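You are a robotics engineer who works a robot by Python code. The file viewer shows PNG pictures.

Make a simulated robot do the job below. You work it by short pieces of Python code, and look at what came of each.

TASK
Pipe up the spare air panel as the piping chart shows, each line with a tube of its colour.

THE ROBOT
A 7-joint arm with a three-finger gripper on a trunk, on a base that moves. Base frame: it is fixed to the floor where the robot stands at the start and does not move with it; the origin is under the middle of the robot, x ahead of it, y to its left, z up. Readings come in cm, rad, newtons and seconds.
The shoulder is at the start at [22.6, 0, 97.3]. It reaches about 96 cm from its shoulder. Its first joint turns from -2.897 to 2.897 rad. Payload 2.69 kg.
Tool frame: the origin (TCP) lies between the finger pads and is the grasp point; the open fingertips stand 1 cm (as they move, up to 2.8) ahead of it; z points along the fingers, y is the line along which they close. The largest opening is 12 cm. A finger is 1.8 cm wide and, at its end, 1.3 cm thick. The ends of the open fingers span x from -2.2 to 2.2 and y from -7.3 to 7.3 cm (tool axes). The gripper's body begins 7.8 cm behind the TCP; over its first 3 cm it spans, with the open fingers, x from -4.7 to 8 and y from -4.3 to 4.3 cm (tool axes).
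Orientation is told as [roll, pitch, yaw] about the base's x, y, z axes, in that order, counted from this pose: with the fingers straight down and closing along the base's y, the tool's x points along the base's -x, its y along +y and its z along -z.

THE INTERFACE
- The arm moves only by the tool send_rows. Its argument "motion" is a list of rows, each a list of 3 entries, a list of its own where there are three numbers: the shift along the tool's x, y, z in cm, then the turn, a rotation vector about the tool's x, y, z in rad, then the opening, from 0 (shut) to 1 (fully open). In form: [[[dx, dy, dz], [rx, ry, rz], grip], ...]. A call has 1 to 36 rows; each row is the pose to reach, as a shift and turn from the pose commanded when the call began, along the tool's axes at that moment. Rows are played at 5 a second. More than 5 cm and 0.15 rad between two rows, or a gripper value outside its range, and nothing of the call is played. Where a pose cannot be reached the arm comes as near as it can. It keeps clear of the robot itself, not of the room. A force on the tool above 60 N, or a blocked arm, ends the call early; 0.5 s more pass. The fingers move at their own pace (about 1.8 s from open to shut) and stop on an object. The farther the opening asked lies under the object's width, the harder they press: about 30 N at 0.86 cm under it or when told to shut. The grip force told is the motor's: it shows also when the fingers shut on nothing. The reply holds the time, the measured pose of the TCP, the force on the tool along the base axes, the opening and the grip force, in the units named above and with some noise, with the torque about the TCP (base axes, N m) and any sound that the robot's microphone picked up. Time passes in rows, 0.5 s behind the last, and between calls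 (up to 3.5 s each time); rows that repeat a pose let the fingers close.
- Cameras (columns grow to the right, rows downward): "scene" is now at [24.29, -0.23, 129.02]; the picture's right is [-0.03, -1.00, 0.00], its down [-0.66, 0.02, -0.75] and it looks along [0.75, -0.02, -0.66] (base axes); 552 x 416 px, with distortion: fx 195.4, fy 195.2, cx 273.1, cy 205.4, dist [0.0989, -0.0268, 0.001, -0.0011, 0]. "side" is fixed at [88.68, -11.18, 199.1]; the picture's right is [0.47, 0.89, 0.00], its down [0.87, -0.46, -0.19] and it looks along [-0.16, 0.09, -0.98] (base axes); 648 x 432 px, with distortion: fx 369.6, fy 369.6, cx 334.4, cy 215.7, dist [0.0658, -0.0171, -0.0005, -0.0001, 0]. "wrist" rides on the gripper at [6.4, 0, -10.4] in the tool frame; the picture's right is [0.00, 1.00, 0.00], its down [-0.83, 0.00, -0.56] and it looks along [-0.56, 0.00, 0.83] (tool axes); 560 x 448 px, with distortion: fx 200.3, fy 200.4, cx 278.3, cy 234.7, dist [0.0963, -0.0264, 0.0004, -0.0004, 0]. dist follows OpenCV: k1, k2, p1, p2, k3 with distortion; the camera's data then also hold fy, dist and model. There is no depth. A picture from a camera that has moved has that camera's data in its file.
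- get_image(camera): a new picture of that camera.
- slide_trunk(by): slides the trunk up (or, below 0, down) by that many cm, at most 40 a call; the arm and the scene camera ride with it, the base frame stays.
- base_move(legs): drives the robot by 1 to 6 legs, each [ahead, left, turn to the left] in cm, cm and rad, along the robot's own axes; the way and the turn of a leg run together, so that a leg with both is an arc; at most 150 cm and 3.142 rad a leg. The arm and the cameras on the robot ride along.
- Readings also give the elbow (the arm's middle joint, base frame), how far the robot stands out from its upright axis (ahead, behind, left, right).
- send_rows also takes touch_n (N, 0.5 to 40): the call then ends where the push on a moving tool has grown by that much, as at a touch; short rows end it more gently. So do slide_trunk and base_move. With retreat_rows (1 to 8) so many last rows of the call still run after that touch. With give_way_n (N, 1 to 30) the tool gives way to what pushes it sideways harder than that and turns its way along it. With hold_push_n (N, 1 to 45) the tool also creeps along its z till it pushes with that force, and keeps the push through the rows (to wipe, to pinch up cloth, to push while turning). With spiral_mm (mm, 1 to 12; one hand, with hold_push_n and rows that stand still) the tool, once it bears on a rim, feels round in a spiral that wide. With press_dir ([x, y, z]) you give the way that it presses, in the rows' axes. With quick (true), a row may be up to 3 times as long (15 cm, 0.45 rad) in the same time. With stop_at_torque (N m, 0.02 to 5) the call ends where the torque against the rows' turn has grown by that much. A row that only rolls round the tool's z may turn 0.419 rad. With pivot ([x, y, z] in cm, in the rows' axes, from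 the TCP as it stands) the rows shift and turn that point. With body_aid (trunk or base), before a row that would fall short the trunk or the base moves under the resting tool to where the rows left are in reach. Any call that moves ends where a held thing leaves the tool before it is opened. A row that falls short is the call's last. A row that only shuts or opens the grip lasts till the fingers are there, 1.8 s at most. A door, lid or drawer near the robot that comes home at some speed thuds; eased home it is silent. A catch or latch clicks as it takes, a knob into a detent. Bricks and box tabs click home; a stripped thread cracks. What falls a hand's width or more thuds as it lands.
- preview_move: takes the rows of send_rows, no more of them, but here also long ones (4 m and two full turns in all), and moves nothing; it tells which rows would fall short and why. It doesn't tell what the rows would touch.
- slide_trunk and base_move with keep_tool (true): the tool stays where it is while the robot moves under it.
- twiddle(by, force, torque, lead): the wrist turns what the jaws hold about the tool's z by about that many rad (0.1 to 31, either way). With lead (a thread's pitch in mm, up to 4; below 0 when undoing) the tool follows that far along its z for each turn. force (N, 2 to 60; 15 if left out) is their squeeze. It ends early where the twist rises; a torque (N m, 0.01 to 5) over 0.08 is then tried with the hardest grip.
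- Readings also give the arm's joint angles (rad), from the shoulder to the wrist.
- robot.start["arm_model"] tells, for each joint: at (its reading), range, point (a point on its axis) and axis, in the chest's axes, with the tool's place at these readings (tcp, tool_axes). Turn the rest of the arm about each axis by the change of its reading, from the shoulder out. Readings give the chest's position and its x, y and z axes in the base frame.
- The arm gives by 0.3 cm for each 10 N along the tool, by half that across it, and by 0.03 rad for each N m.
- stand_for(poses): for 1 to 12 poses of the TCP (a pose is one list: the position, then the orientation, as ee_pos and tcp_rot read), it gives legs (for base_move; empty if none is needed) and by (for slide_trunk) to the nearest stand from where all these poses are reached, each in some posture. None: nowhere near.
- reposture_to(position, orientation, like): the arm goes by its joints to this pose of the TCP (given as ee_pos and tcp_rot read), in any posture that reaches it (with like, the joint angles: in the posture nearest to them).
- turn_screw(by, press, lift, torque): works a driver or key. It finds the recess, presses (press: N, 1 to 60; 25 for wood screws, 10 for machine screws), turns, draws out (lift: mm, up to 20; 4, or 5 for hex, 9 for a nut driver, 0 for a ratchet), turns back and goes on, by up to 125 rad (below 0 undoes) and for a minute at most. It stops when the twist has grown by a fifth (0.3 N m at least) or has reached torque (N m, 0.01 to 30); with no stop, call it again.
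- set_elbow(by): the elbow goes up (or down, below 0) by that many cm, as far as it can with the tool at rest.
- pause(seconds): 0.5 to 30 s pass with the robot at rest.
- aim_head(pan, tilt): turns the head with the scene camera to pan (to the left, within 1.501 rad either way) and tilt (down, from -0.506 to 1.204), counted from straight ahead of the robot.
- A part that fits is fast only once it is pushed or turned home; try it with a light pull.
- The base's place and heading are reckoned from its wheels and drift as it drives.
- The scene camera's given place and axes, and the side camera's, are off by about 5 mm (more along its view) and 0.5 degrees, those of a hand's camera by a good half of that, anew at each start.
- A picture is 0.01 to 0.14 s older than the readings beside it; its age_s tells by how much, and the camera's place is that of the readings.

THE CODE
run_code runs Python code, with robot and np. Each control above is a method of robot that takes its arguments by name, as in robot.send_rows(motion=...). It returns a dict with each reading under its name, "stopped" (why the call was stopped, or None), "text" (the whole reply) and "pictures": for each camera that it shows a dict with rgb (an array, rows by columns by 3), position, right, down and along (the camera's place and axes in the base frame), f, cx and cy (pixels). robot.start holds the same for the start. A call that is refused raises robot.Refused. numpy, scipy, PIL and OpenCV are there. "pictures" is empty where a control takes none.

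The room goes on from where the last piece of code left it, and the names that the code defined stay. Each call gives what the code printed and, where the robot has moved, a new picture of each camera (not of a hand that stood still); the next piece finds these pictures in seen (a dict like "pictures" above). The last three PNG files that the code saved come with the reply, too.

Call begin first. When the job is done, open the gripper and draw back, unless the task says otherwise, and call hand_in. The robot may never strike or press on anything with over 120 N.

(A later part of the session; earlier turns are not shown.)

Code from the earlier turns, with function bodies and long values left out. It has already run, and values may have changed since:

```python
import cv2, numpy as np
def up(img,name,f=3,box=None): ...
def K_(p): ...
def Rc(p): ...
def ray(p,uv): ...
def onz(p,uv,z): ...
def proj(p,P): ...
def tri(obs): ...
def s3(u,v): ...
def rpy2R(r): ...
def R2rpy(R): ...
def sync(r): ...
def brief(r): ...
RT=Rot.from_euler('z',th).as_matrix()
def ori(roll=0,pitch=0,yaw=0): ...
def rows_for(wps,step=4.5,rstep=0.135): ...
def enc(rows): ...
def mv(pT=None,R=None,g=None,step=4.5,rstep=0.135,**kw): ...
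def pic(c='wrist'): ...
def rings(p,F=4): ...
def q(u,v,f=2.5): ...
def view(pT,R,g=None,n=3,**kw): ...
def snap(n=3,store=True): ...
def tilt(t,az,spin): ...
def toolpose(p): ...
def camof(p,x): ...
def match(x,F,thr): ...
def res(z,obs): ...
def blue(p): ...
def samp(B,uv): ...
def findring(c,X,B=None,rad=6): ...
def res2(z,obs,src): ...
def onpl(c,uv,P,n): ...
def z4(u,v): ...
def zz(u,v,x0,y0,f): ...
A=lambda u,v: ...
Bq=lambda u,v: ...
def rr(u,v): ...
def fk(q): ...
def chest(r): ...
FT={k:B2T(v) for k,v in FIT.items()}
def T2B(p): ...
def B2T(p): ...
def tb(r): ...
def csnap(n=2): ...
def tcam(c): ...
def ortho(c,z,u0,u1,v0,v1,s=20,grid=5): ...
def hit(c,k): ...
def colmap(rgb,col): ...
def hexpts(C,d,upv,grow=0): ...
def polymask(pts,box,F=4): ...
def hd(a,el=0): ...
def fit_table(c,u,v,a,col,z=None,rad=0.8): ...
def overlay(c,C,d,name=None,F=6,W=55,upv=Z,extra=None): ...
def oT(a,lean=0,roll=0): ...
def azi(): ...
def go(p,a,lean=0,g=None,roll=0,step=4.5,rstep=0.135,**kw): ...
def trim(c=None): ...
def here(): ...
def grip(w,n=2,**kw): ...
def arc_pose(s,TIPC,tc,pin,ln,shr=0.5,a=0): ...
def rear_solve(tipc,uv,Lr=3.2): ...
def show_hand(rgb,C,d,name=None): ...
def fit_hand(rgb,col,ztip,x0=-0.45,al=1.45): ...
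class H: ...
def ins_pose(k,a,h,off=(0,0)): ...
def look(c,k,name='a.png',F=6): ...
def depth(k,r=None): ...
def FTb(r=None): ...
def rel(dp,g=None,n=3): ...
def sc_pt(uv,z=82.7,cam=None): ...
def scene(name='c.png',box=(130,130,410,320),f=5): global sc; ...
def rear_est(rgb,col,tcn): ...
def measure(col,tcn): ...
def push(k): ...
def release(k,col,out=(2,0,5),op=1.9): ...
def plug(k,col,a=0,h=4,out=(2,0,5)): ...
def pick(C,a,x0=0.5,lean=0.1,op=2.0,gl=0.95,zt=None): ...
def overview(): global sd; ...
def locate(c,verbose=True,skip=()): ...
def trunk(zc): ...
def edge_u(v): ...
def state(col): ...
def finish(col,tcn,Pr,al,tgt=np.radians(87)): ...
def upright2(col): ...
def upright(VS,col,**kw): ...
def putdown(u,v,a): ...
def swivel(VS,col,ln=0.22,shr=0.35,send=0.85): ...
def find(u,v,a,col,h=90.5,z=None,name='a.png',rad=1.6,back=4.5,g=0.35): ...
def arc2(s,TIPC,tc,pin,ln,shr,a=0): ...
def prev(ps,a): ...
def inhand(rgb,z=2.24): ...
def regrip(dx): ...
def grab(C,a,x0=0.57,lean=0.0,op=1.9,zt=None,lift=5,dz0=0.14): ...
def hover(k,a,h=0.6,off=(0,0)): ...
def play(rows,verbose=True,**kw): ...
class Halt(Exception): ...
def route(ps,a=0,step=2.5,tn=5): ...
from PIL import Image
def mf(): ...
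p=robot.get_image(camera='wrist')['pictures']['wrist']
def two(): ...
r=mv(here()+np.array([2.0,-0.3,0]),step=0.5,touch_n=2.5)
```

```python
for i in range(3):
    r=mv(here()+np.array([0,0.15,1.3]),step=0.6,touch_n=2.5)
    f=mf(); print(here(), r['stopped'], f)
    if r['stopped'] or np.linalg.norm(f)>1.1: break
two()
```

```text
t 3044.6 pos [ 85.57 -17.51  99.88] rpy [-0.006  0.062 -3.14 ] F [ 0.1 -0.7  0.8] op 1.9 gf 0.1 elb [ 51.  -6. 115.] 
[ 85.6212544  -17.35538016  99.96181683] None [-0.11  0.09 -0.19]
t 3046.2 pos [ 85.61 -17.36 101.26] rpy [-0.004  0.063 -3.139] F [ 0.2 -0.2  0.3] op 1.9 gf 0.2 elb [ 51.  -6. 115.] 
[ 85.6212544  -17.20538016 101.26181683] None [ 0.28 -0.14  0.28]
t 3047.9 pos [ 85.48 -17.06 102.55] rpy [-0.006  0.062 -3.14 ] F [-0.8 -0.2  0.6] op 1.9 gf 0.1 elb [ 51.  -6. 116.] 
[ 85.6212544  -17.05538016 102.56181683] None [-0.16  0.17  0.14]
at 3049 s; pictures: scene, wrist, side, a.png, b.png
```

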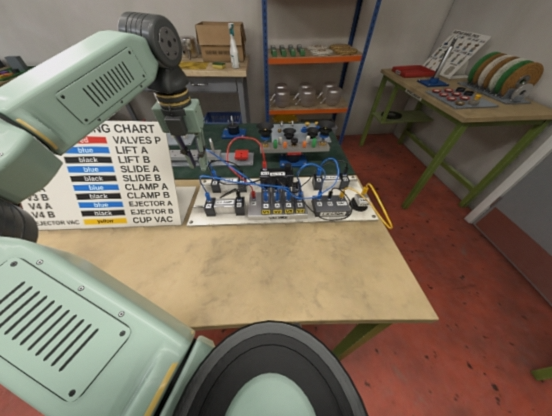

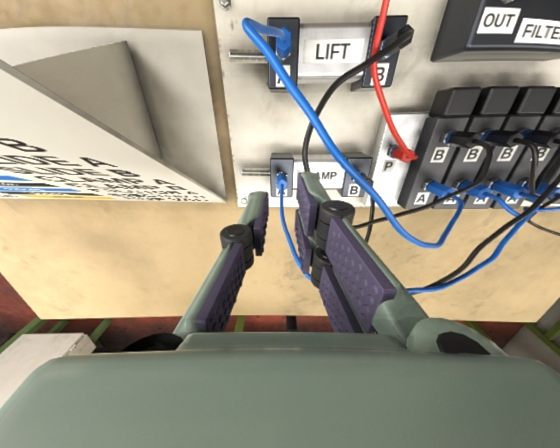

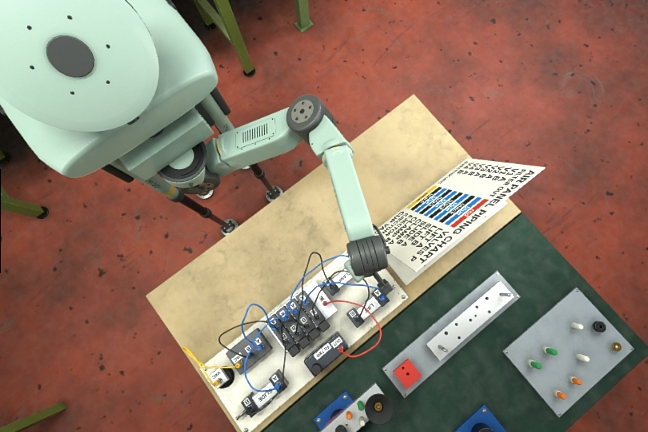

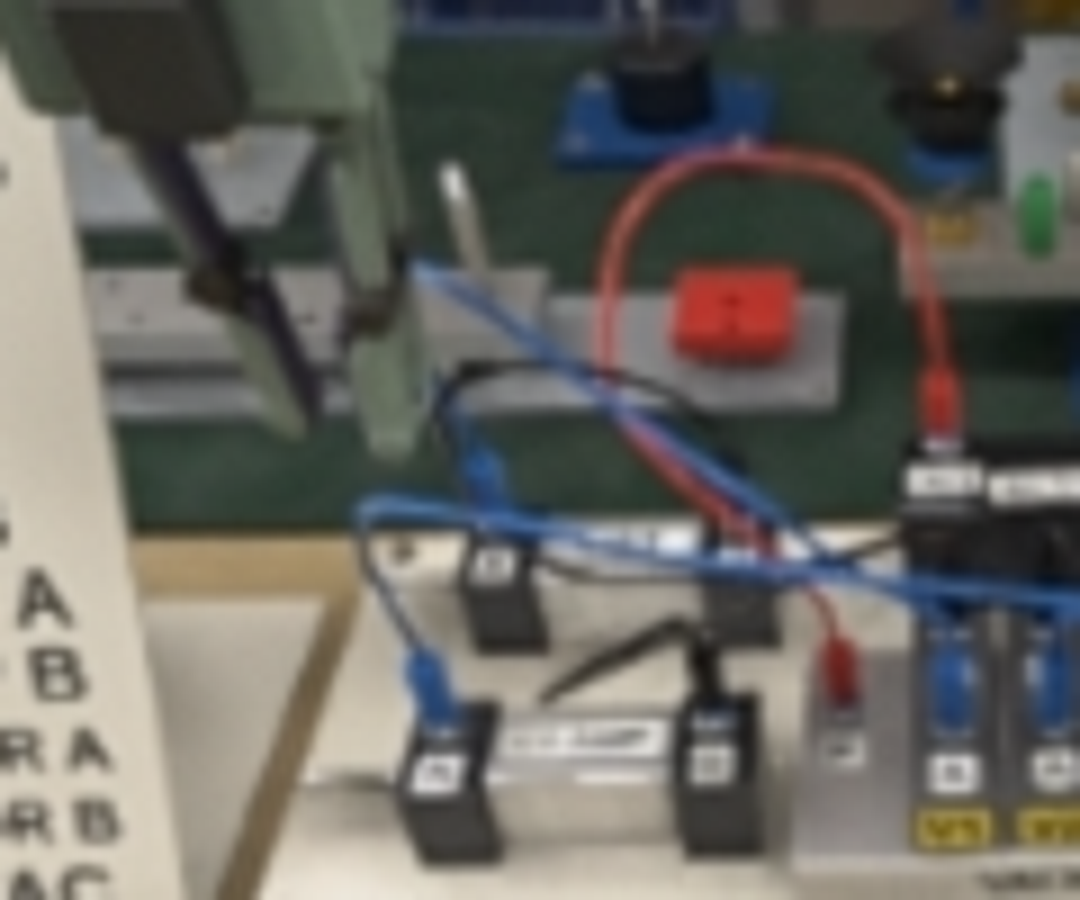

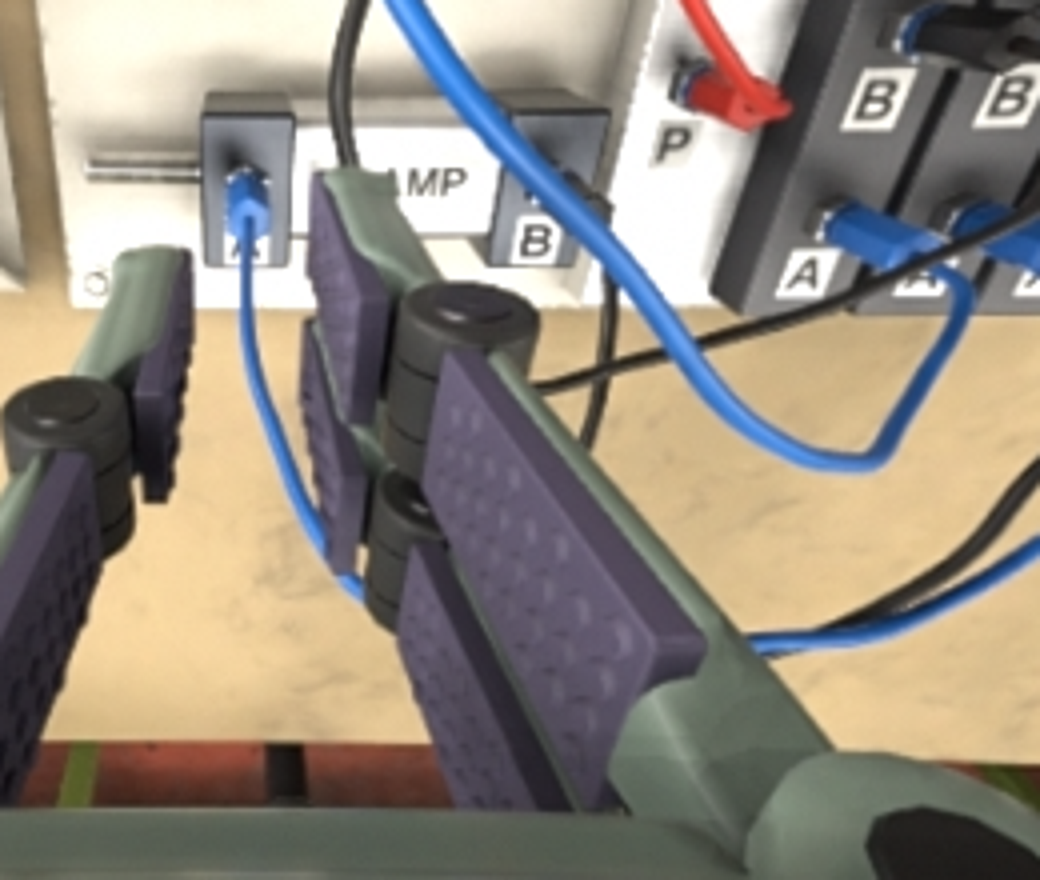

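```python
r=mv([85.6,-17.5,110],step=0.8,touch_n=2.5); print(r['stopped'],mf())
if not r['stopped']:
    r=mv([84,-24,111],step=1.0,touch_n=3); print(r['stopped'])
    grip(8,3)
for k in FT: print(k,np.round(FT[k],2))
c=csnap(2)
print(c.keys())
up(c['rgb'],'a.png',2.5) 
```

```text
t 3052.4 pos [ 85.64 -17.5  109.95] rpy [-0.006  0.062 -3.14 ] F [-0.1  0.  -0.1] op 1.9 gf 0.0 elb [ 52.  -8. 120.] 
None [-0.13  0.14 -0.12]
t 3056.1 pos [ 83.97 -24.17 111.15] rpy [-0.006  0.062  3.141] F [-0.5 -0.4 -0.9] op 1.9 gf 0.0 elb [ 52. -10. 121.] 
None
t 3057.6 pos [ 83.96 -24.18 111.16] rpy [-0.006  0.062  3.141] F [ 0.4 -1.   0.8] op 8.0 gf 0.1 elb [ 52. -10. 121.] 
CUP [ 85.23 -66.93  88.5 ]
EV [ 85.22 -60.12  87.31]
EB [ 85.2  -56.34  87.29]
EA [ 85.18 -52.94  87.3 ]
SB [ 96.22 -64.2   88.47]
SA [ 96.19 -54.7   88.46]
V4A [ 83.56 -46.15  88.78]
V3A [ 83.54 -42.55  88.78]
V2A [ 83.53 -38.95  88.78]
V1A [ 83.51 -35.35  88.78]
V4B [ 88.74 -46.13  88.77]
V3B [ 88.73 -42.53  88.77]
V2B [ 88.72 -38.92  88.76]
V1B [ 88.71 -35.32  88.76]
P [ 87.07 -31.24  86.48]
CB [ 84.56 -26.75  88.48]
OUT [ 99.32 -35.06  89.74]
CA [ 84.49 -17.19  88.45]
LB [ 96.12 -26.65  88.37]
LA [ 96.08 -17.12  88.37]
dict_keys(['position', 'right', 'down', 'along', 'f', 'cx', 'cy', 'fy', 'dist', 'model', 'age_s', 'rgb', 'ee', 'eR', 'cp', 'cR', 'q', 'open', 't', 'R'])
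at 3059 s; pictures: scene, wrist, side, a.png
```

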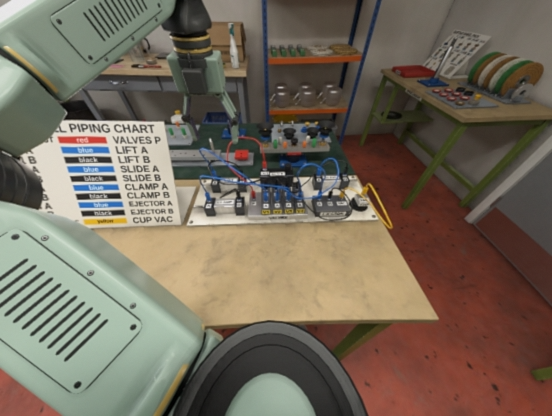

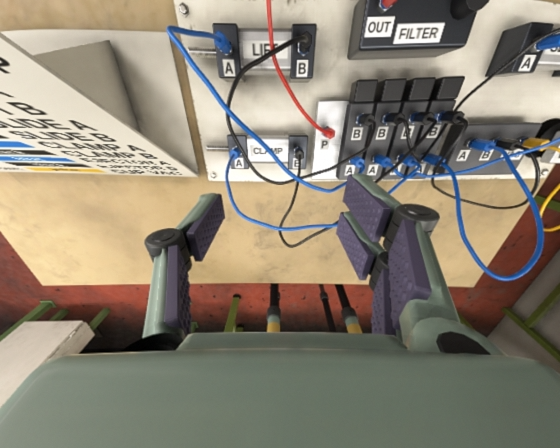

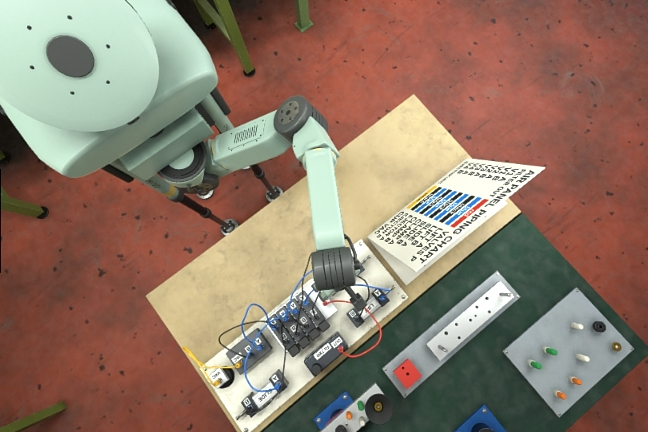

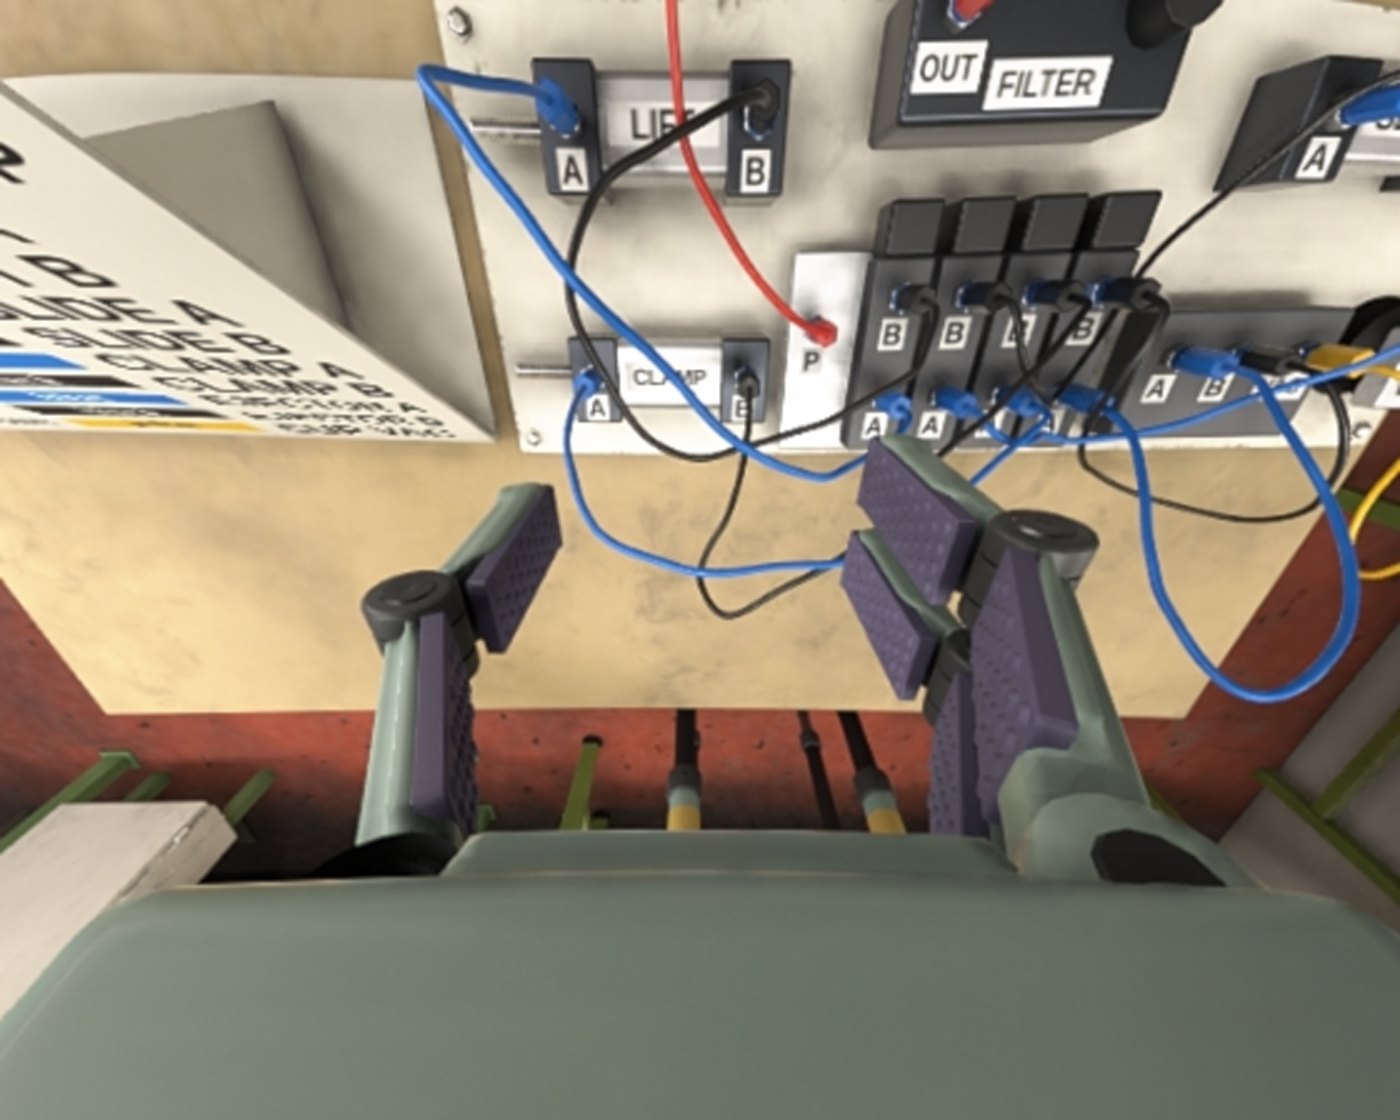

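```python
views=[c]
for p in ([90,-24,112],[90,-40,112],[88,-56,112]):
    r=mv(p,step=1.5,touch_n=4)
    if r['stopped']: print('STOP',r['stopped']); break
    views.append(csnap(2))
for i,cc in enumerate(views[1:]): up(cc['rgb'],'v%d.png'%i,3,(60,0,560,330))
```

```text
t 3061.6 pos [ 90.02 -24.14 111.92] rpy [-0.006  0.062 -3.14 ] F [ 0.   0.  -0.1] op 8.0 gf 0.0 elb [ 57. -13. 121.] 
t 3069.5 pos [ 89.87 -40.14 112.07] rpy [-0.009  0.061 -3.141] F [-0.4 -0.   1. ] op 8.0 gf 0.3 elb [ 63. -20. 121.] 
t 3077.3 pos [ 87.88 -56.14 112.21] rpy [-0.007  0.061 -3.141] F [ 0.8 -0.6 -0.7] op 8.0 gf 0.0 elb [ 66. -30. 121.]
at 3078 s; pictures: scene, wrist, side, v0.png, v1.png, v2.png
```

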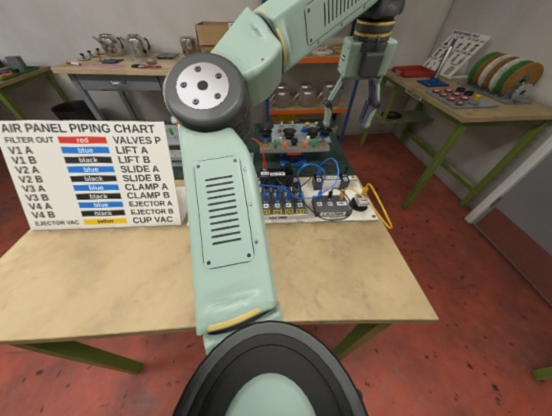

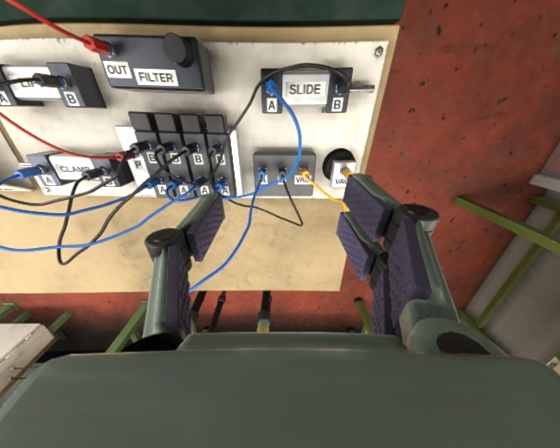

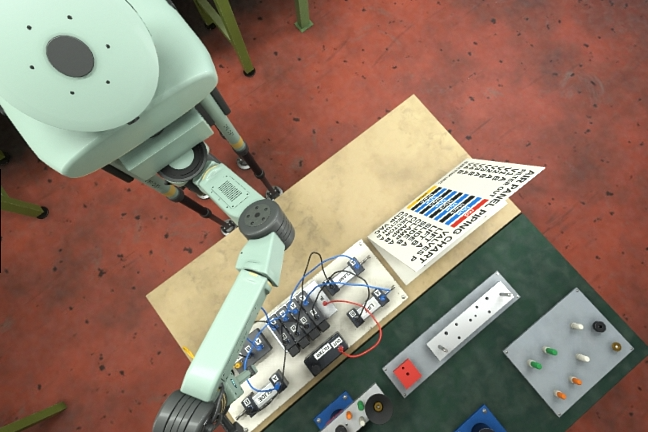

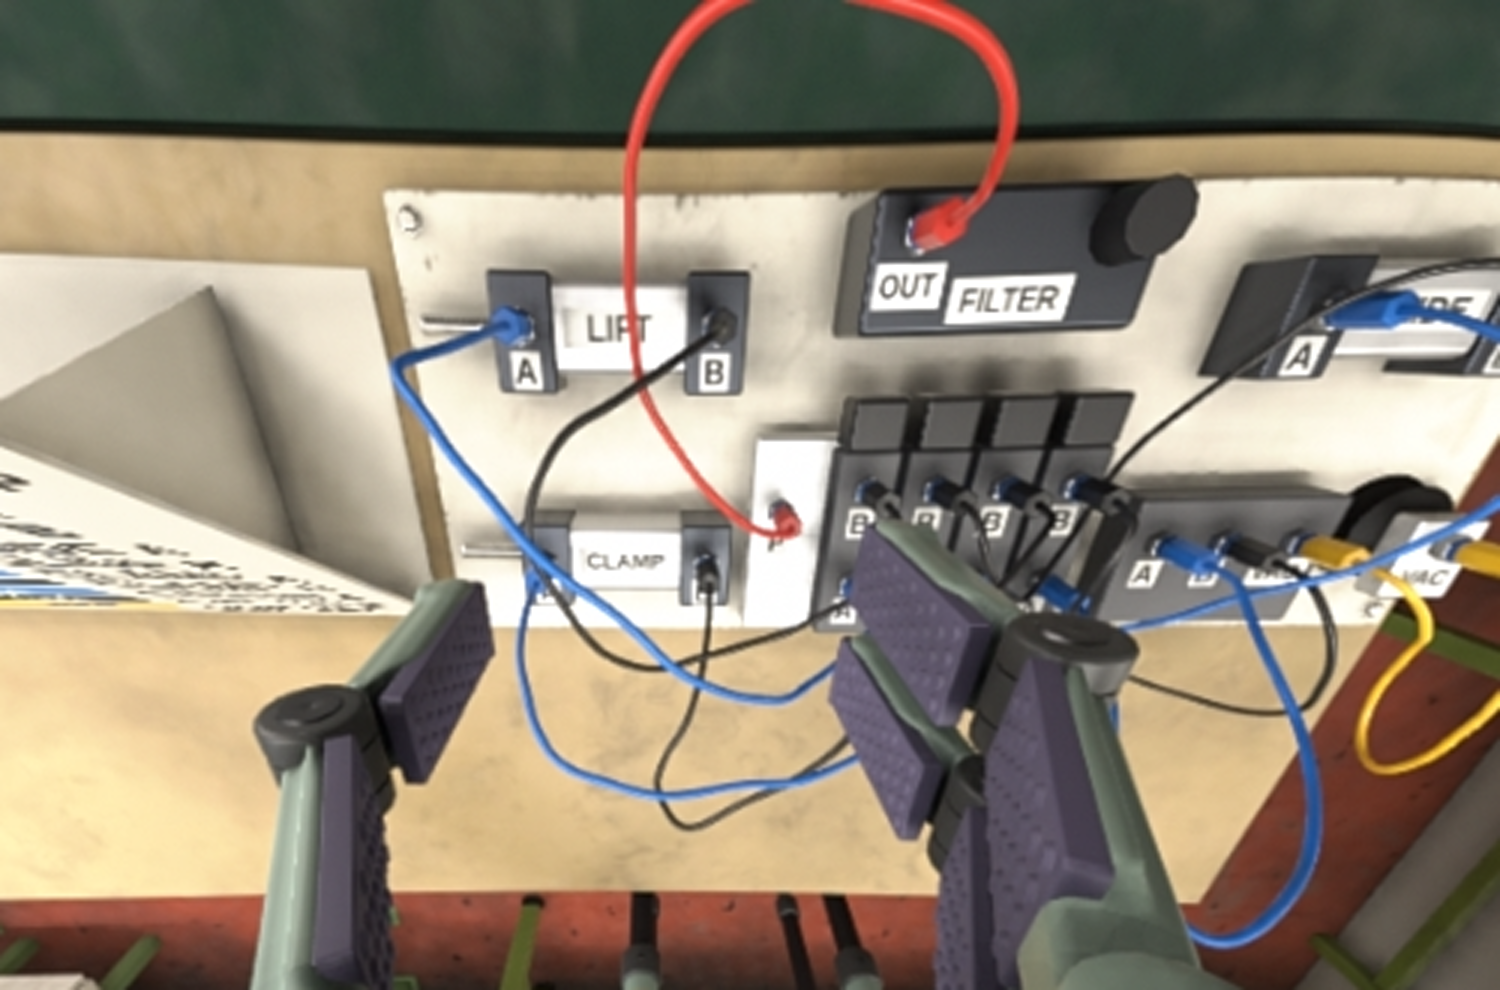

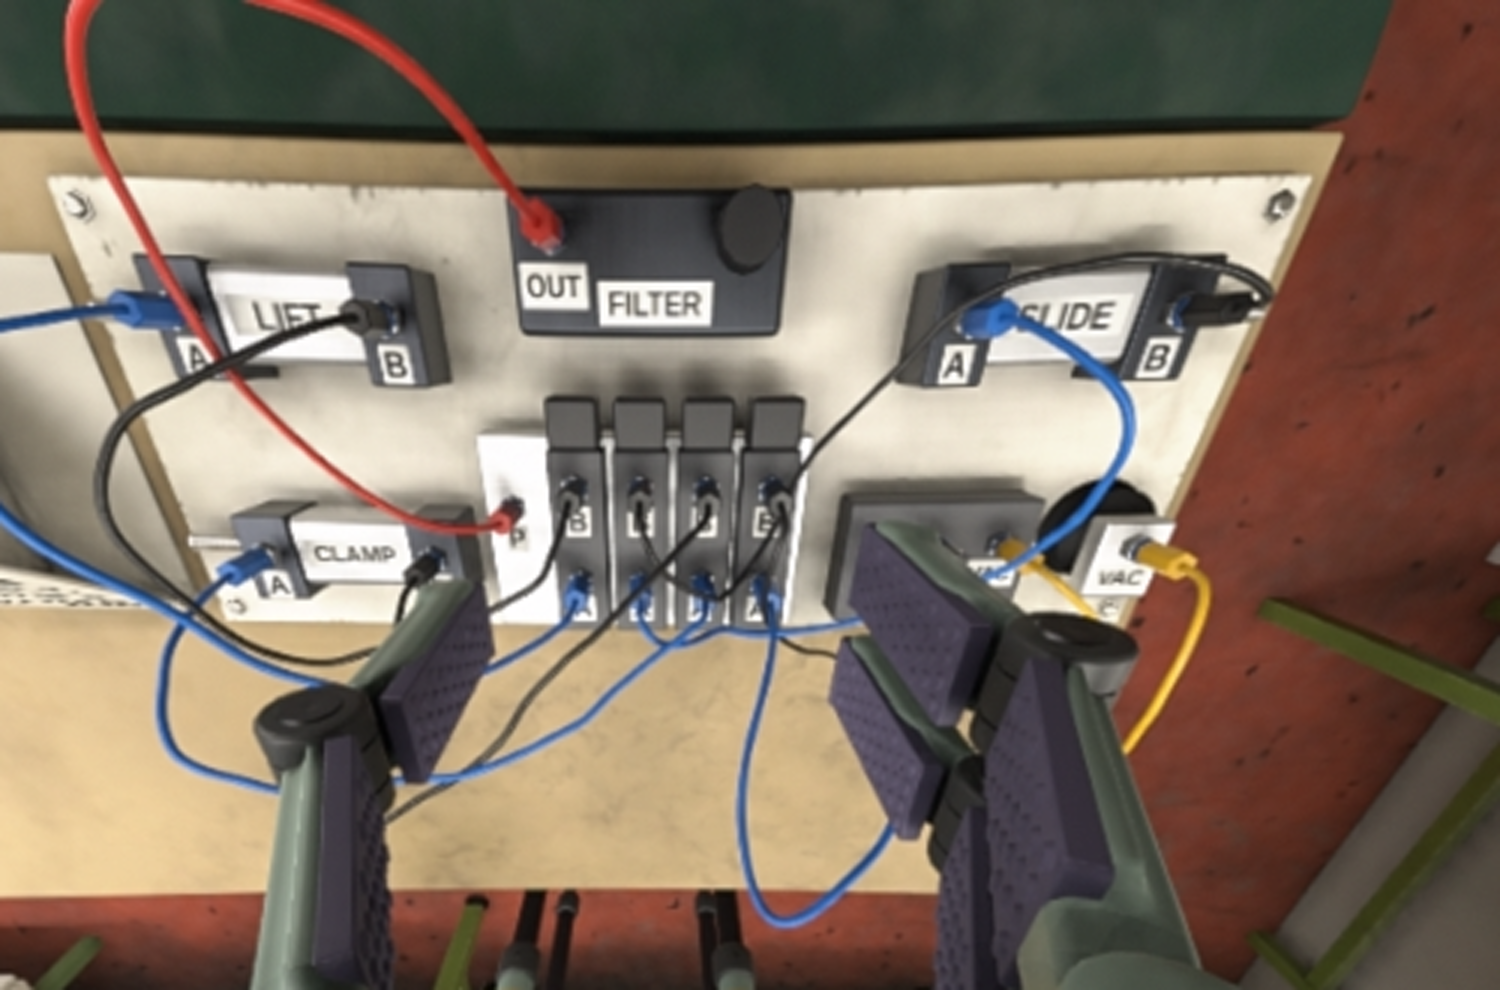

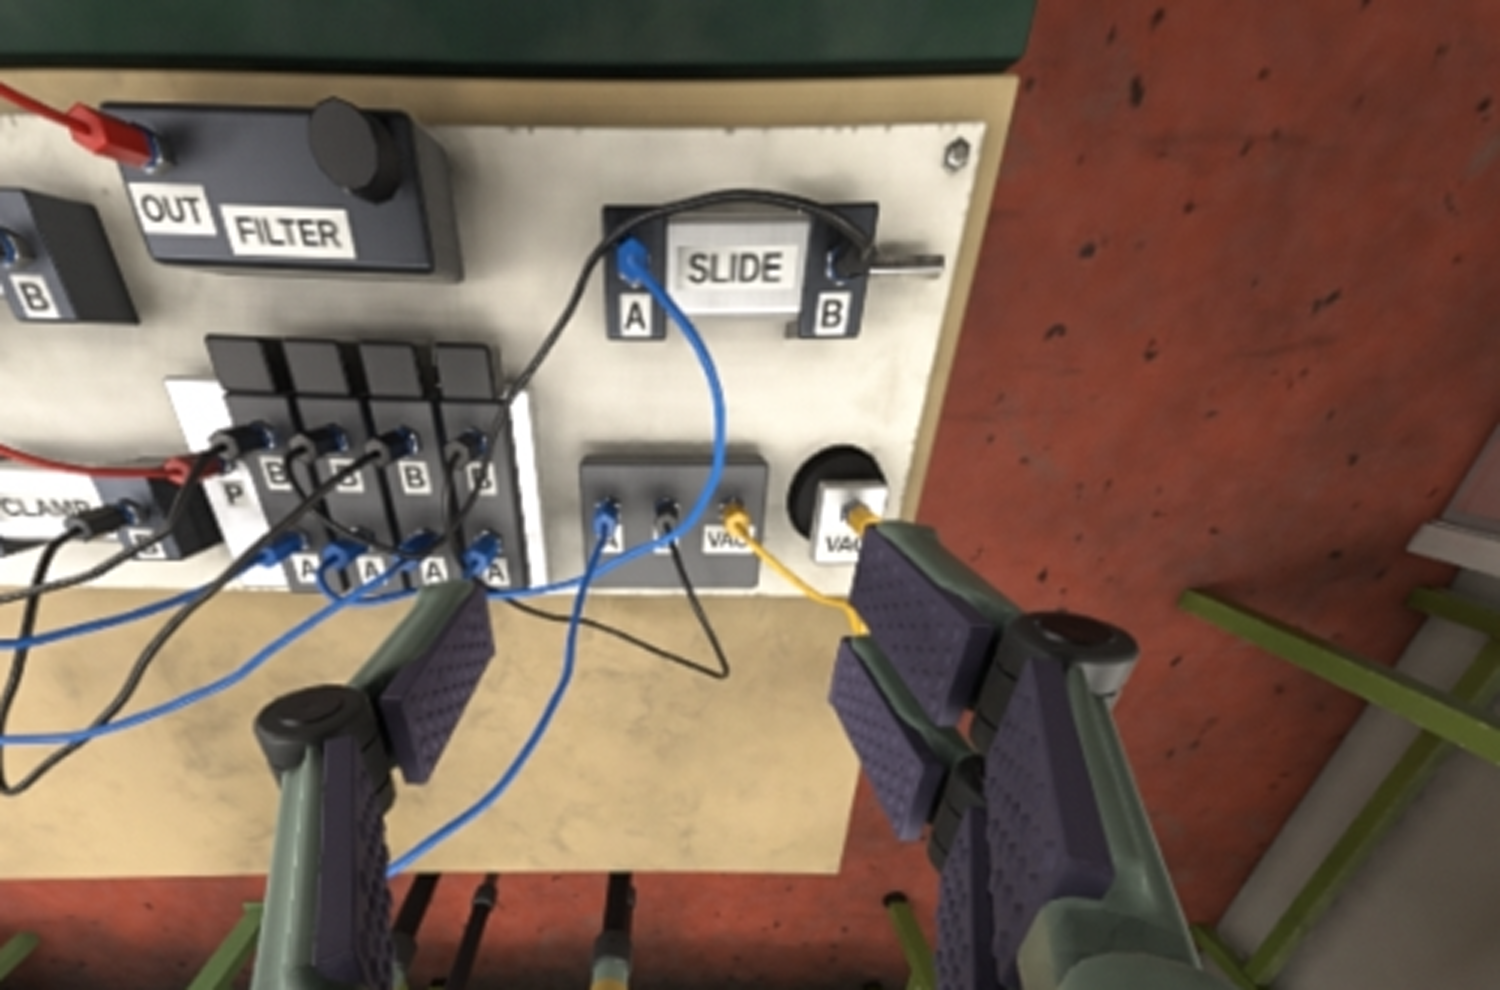

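```python
views.append(csnap(2)) if len(views)<4 else None
def tile(cc,k,S=300,half=3.2):
    P=np.array(FT[k],float); mid=P+[0,0,1.2]
    m=proj(cc,mid[None])[0]; d=np.linalg.norm(cc['position']-mid)
    h=max(16,int(np.linalg.norm(proj(cc,(mid+[0,half,0])[None])[0]-m)))
    F=S/(2*h)
    M=np.array([[F,0,S/2-F*m[0]],[0,F,S/2-F*m[1]]])
    im=cv2.warpAffine(cc['rgb'],M,(S,S),flags=cv2.INTER_CUBIC)
    im=(255*(im/255.)**0.7).astype(np.uint8)
    t=lambda Q:(proj(cc,np.atleast_2d(Q))*F+M[:,2])
    for z,col in((0,(0,255,0)),(2.4,(255,0,255))):
        q=t(P+[0,0,z])[0]; cv2.circle(im,(int(q[0]),int(q[1])),2,col,-1)
    cv2.putText(im,k,(4,20),0,0.7,(255,255,0),2)
    return im
best={'LA':2,'LB':3,'CA':2,'CB':3,'P':3,'OUT':3,'V1B':3,'V2B':3,'V3B':0,'V4B':0,'V1A':3,'V2A':0,'V3A':0,'V4A':0,'EA':1,'EB':1,'EV':1,'CUP':2,'SA':1,'SB':2}
T=[tile(views[v],k) for k,v in best.items()]
Image.fromarray(np.vstack([np.hstack(T[i*5:i*5+5]) for i in range(4)])).save('a.png')
```

```text
at 3078 s; pictures: a.png
```

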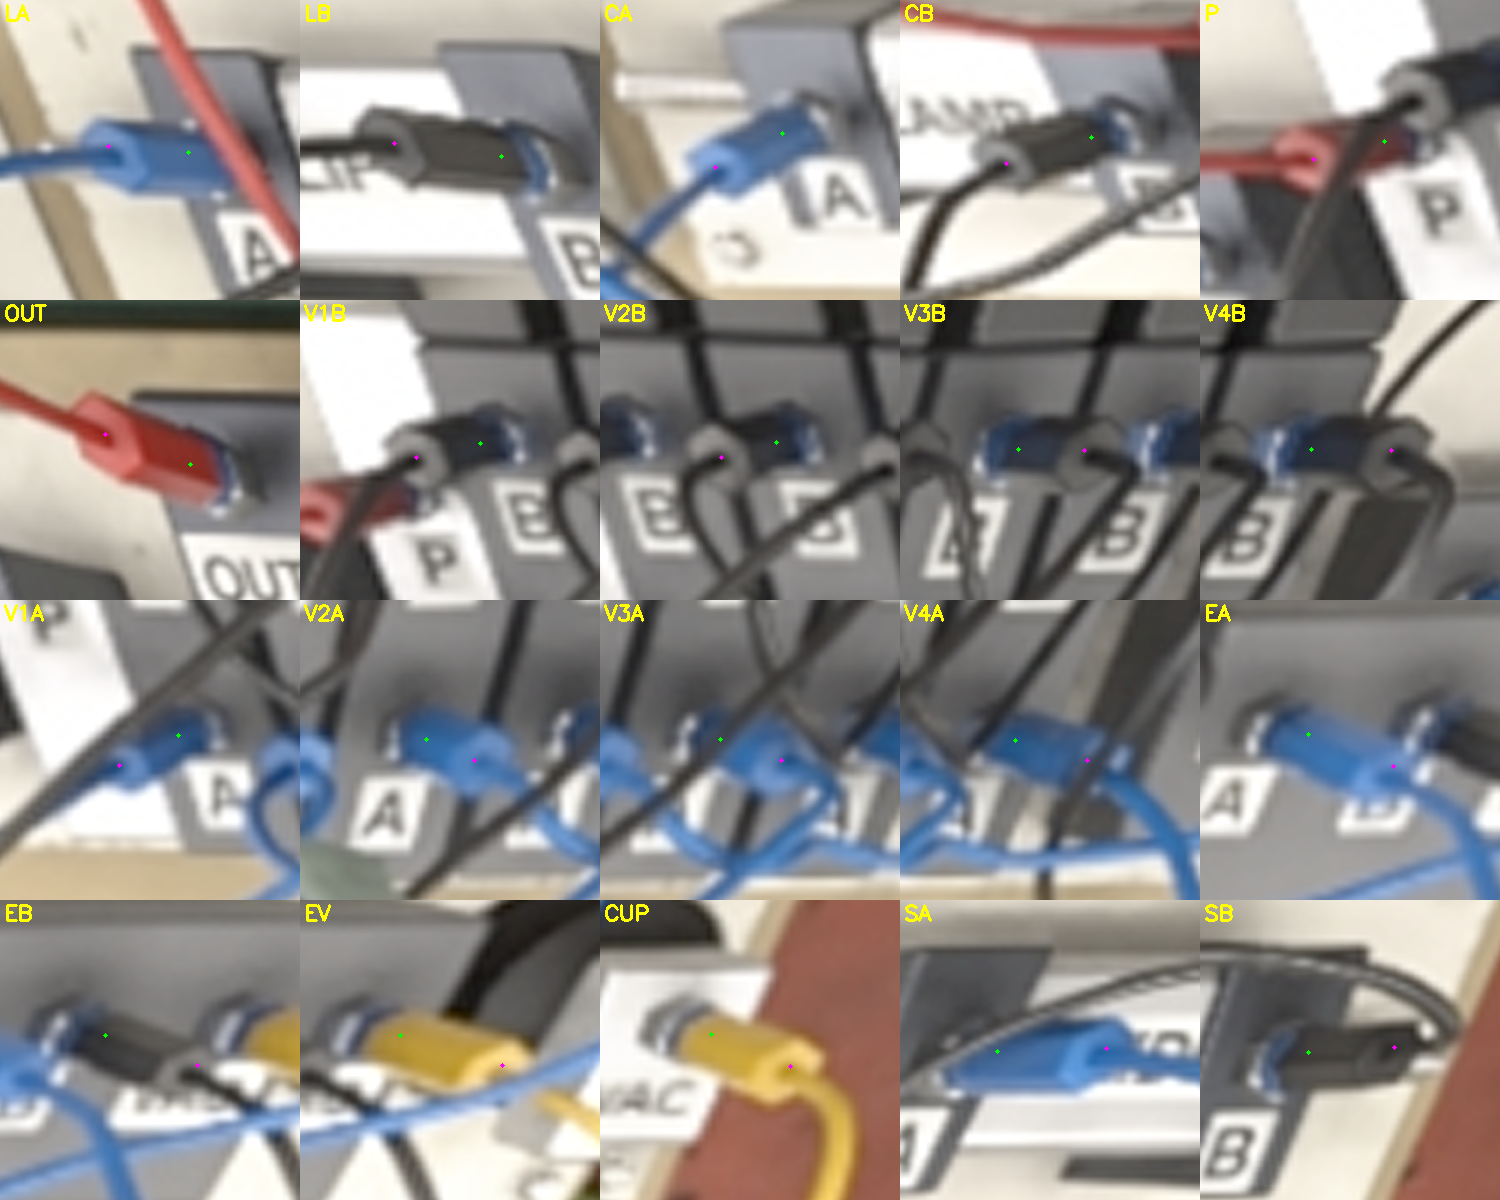

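```python
r=mv([82,-50,116],step=1.5,touch_n=4); print(r['stopped'])
if not r['stopped']:
    r=mv([66,-20,116],step=1.5,touch_n=4); print(r['stopped'])
    grip(12,3)
r=robot.pause(seconds=5); print(r['text'])
s0=robot.start['pictures']['side']['rgb']; s1=robot.get_image(camera='side')['pictures']['side']['rgb']
Image.fromarray(np.vstack([s0[60:,100:],s1[60:,100:]])).resize((1096,1488),Image.LANCZOS).save('a.png')
p=robot.get_image(camera='scene')['pictures']['scene']
Image.fromarray(p['rgb']).crop((180,130,410,240)).resize((1380,660),Image.LANCZOS).save('b.png')
```

```text
t 3082.5 pos [ 81.9  -50.16 116.03] rpy [-0.006  0.063 -3.139] F [0.1 0.4 0.6] op 8.0 gf 0.1 elb [ 63. -23. 123.] 
None
>> ["out of reach, approached as far as the arm can: row 16 (row 16: the arm would meet the robot's body; short by 1.1 cm and 0.0 rad)"]
t 3091.8 pos [ 71.4  -30.15 116.01] rpy [-0.006  0.063 -3.139] F [-0.5 -0.2  0.4] op 8.0 gf 0.0 elb [ 48.  -8. 121.] 
None
t 3093.2 pos [ 71.43 -30.16 115.99] rpy [-0.006  0.063 -3.141] F [ 0.5 -0.2 -0.9] op 11.99 gf 0.0 elb [ 48.  -8. 121.] 
time: 3098.2
ee_pos: [75.58, -16.81, 115.99]
tcp_rot: [-0.006, 0.063, -2.959]
ft_force: [-0.5, -0.1, -0.3]
mean force: [0.03, -0.05, -0.06]
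torque: [-0.05, 0.01, -0.02]
opening: 11.99
grasp_force: 0.1
joint angles: [-1.267, 2.068, 0.855, 1.789, 0.901, 2.012, -0.867]
elbow: [48.89, 1.09, 120.77]
trunk travel left (down, up): [-59.3, 2.0]
robot x, y, heading: [19.89, -33.4, 0.182]
stands out: [65.0, 30.6, 35.6, 30.6]
chest position: [32.87, -30.83, 101.67]
chest axes: [[0.9833, 0.1821, 0.0], [-0.1821, 0.9833, 0.0], [0.0, 0.0, 1.0]]
head pan, tilt: [-0.031, 0.799]
at 3098 s; pictures: scene, wrist, side, a.png, b.png
```

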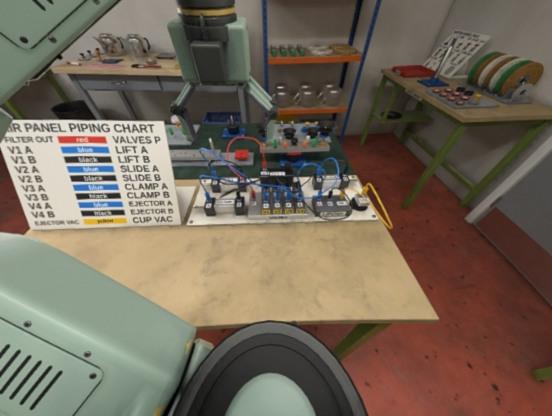

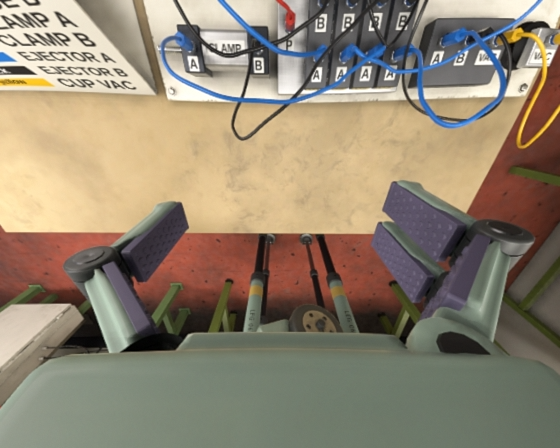

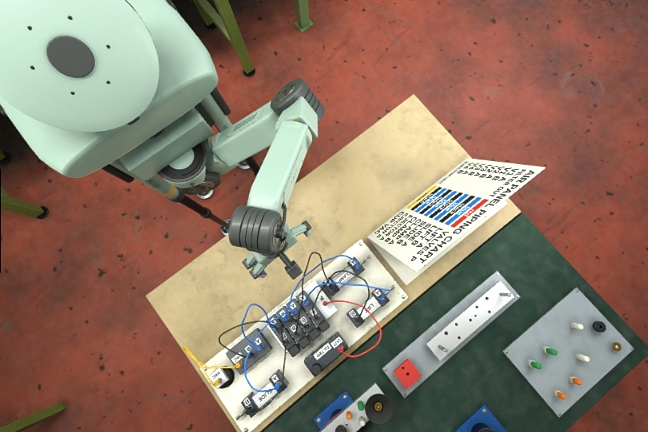

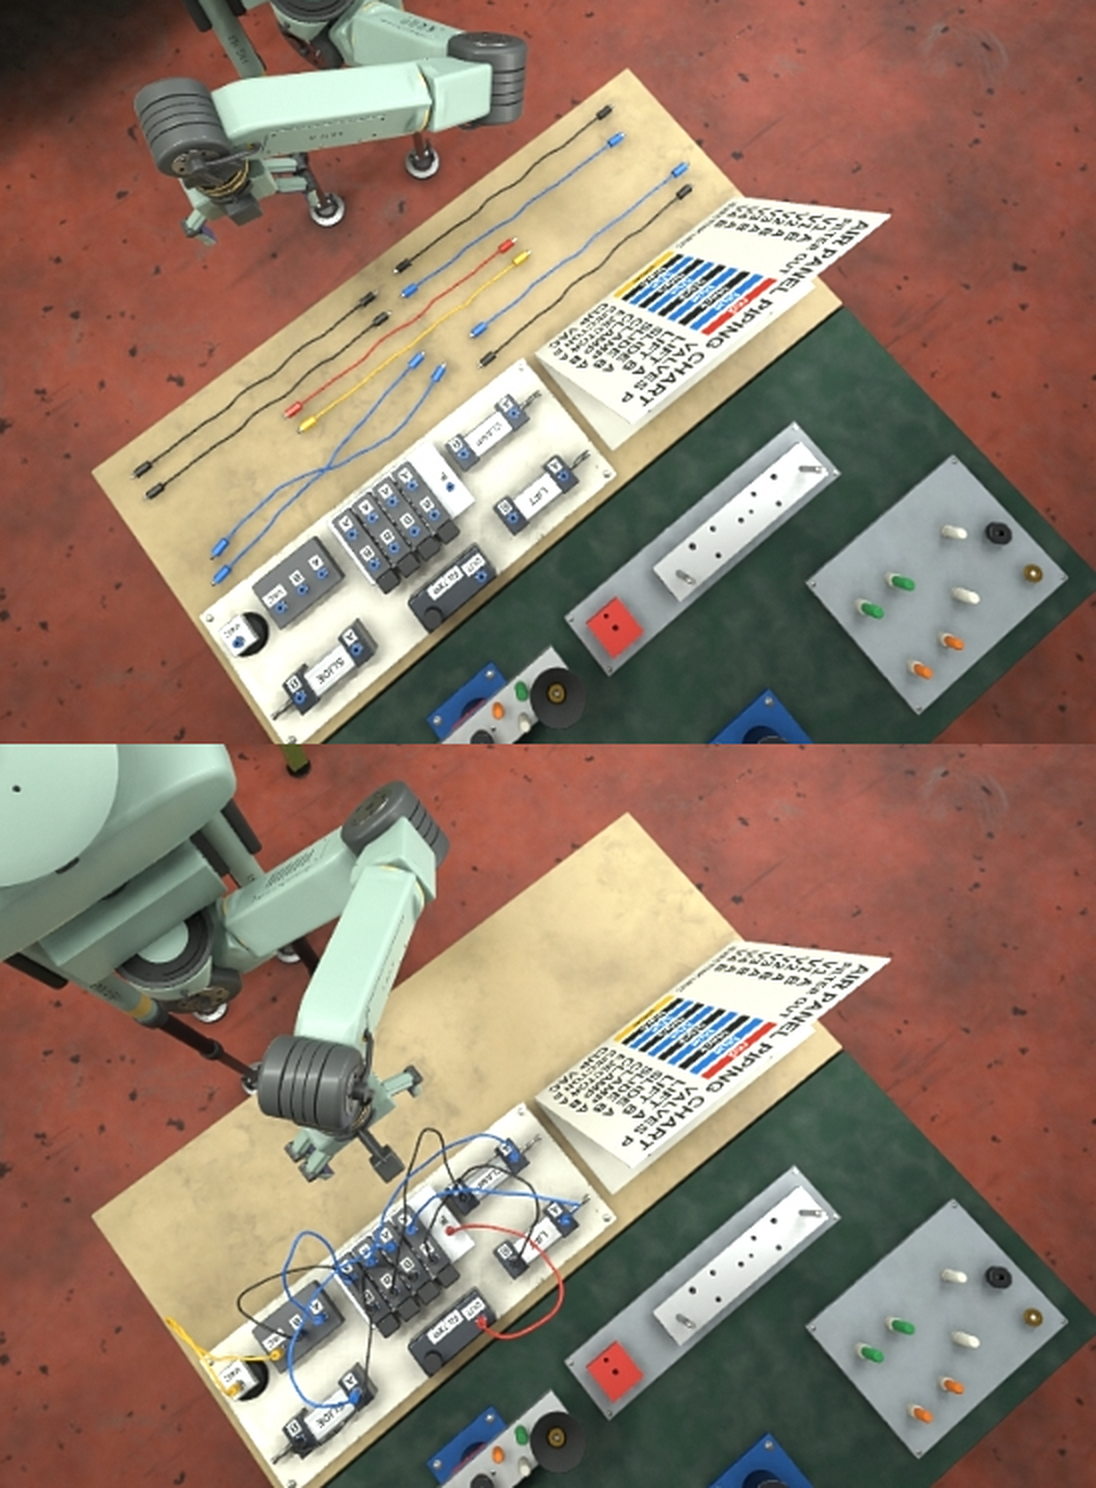

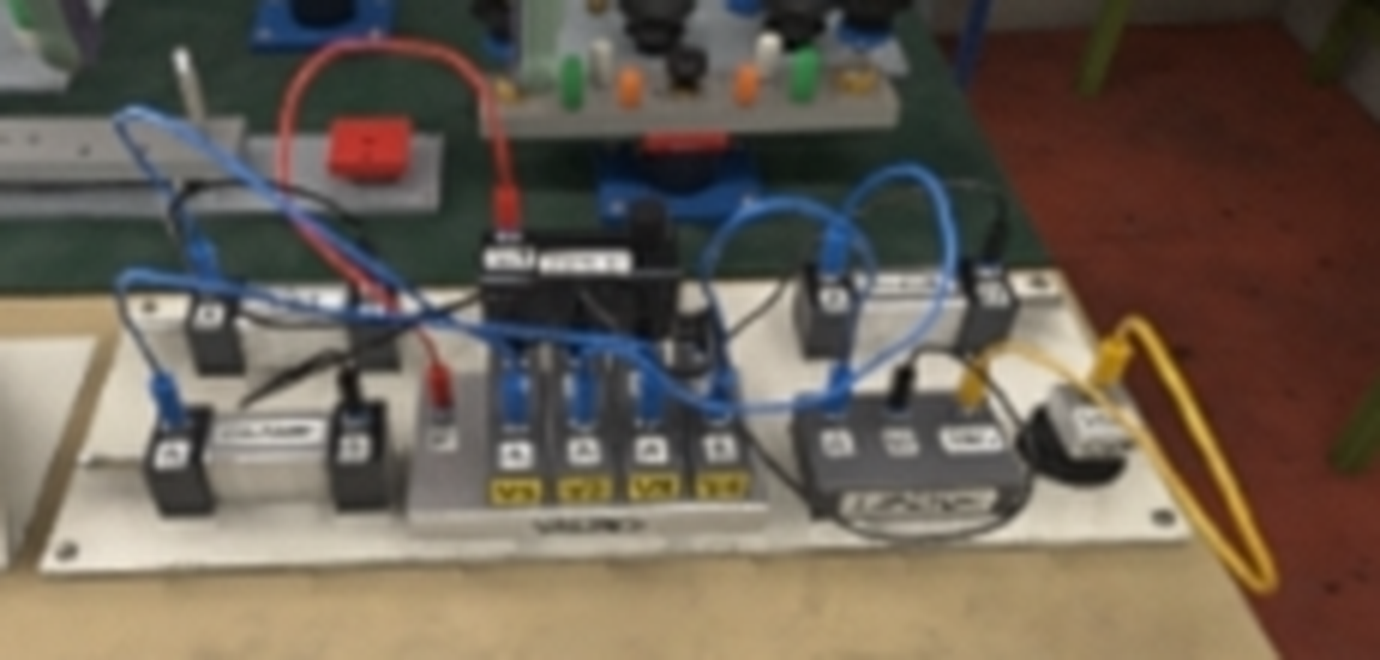

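Request:
hand_in()

```text
Handed in.
```

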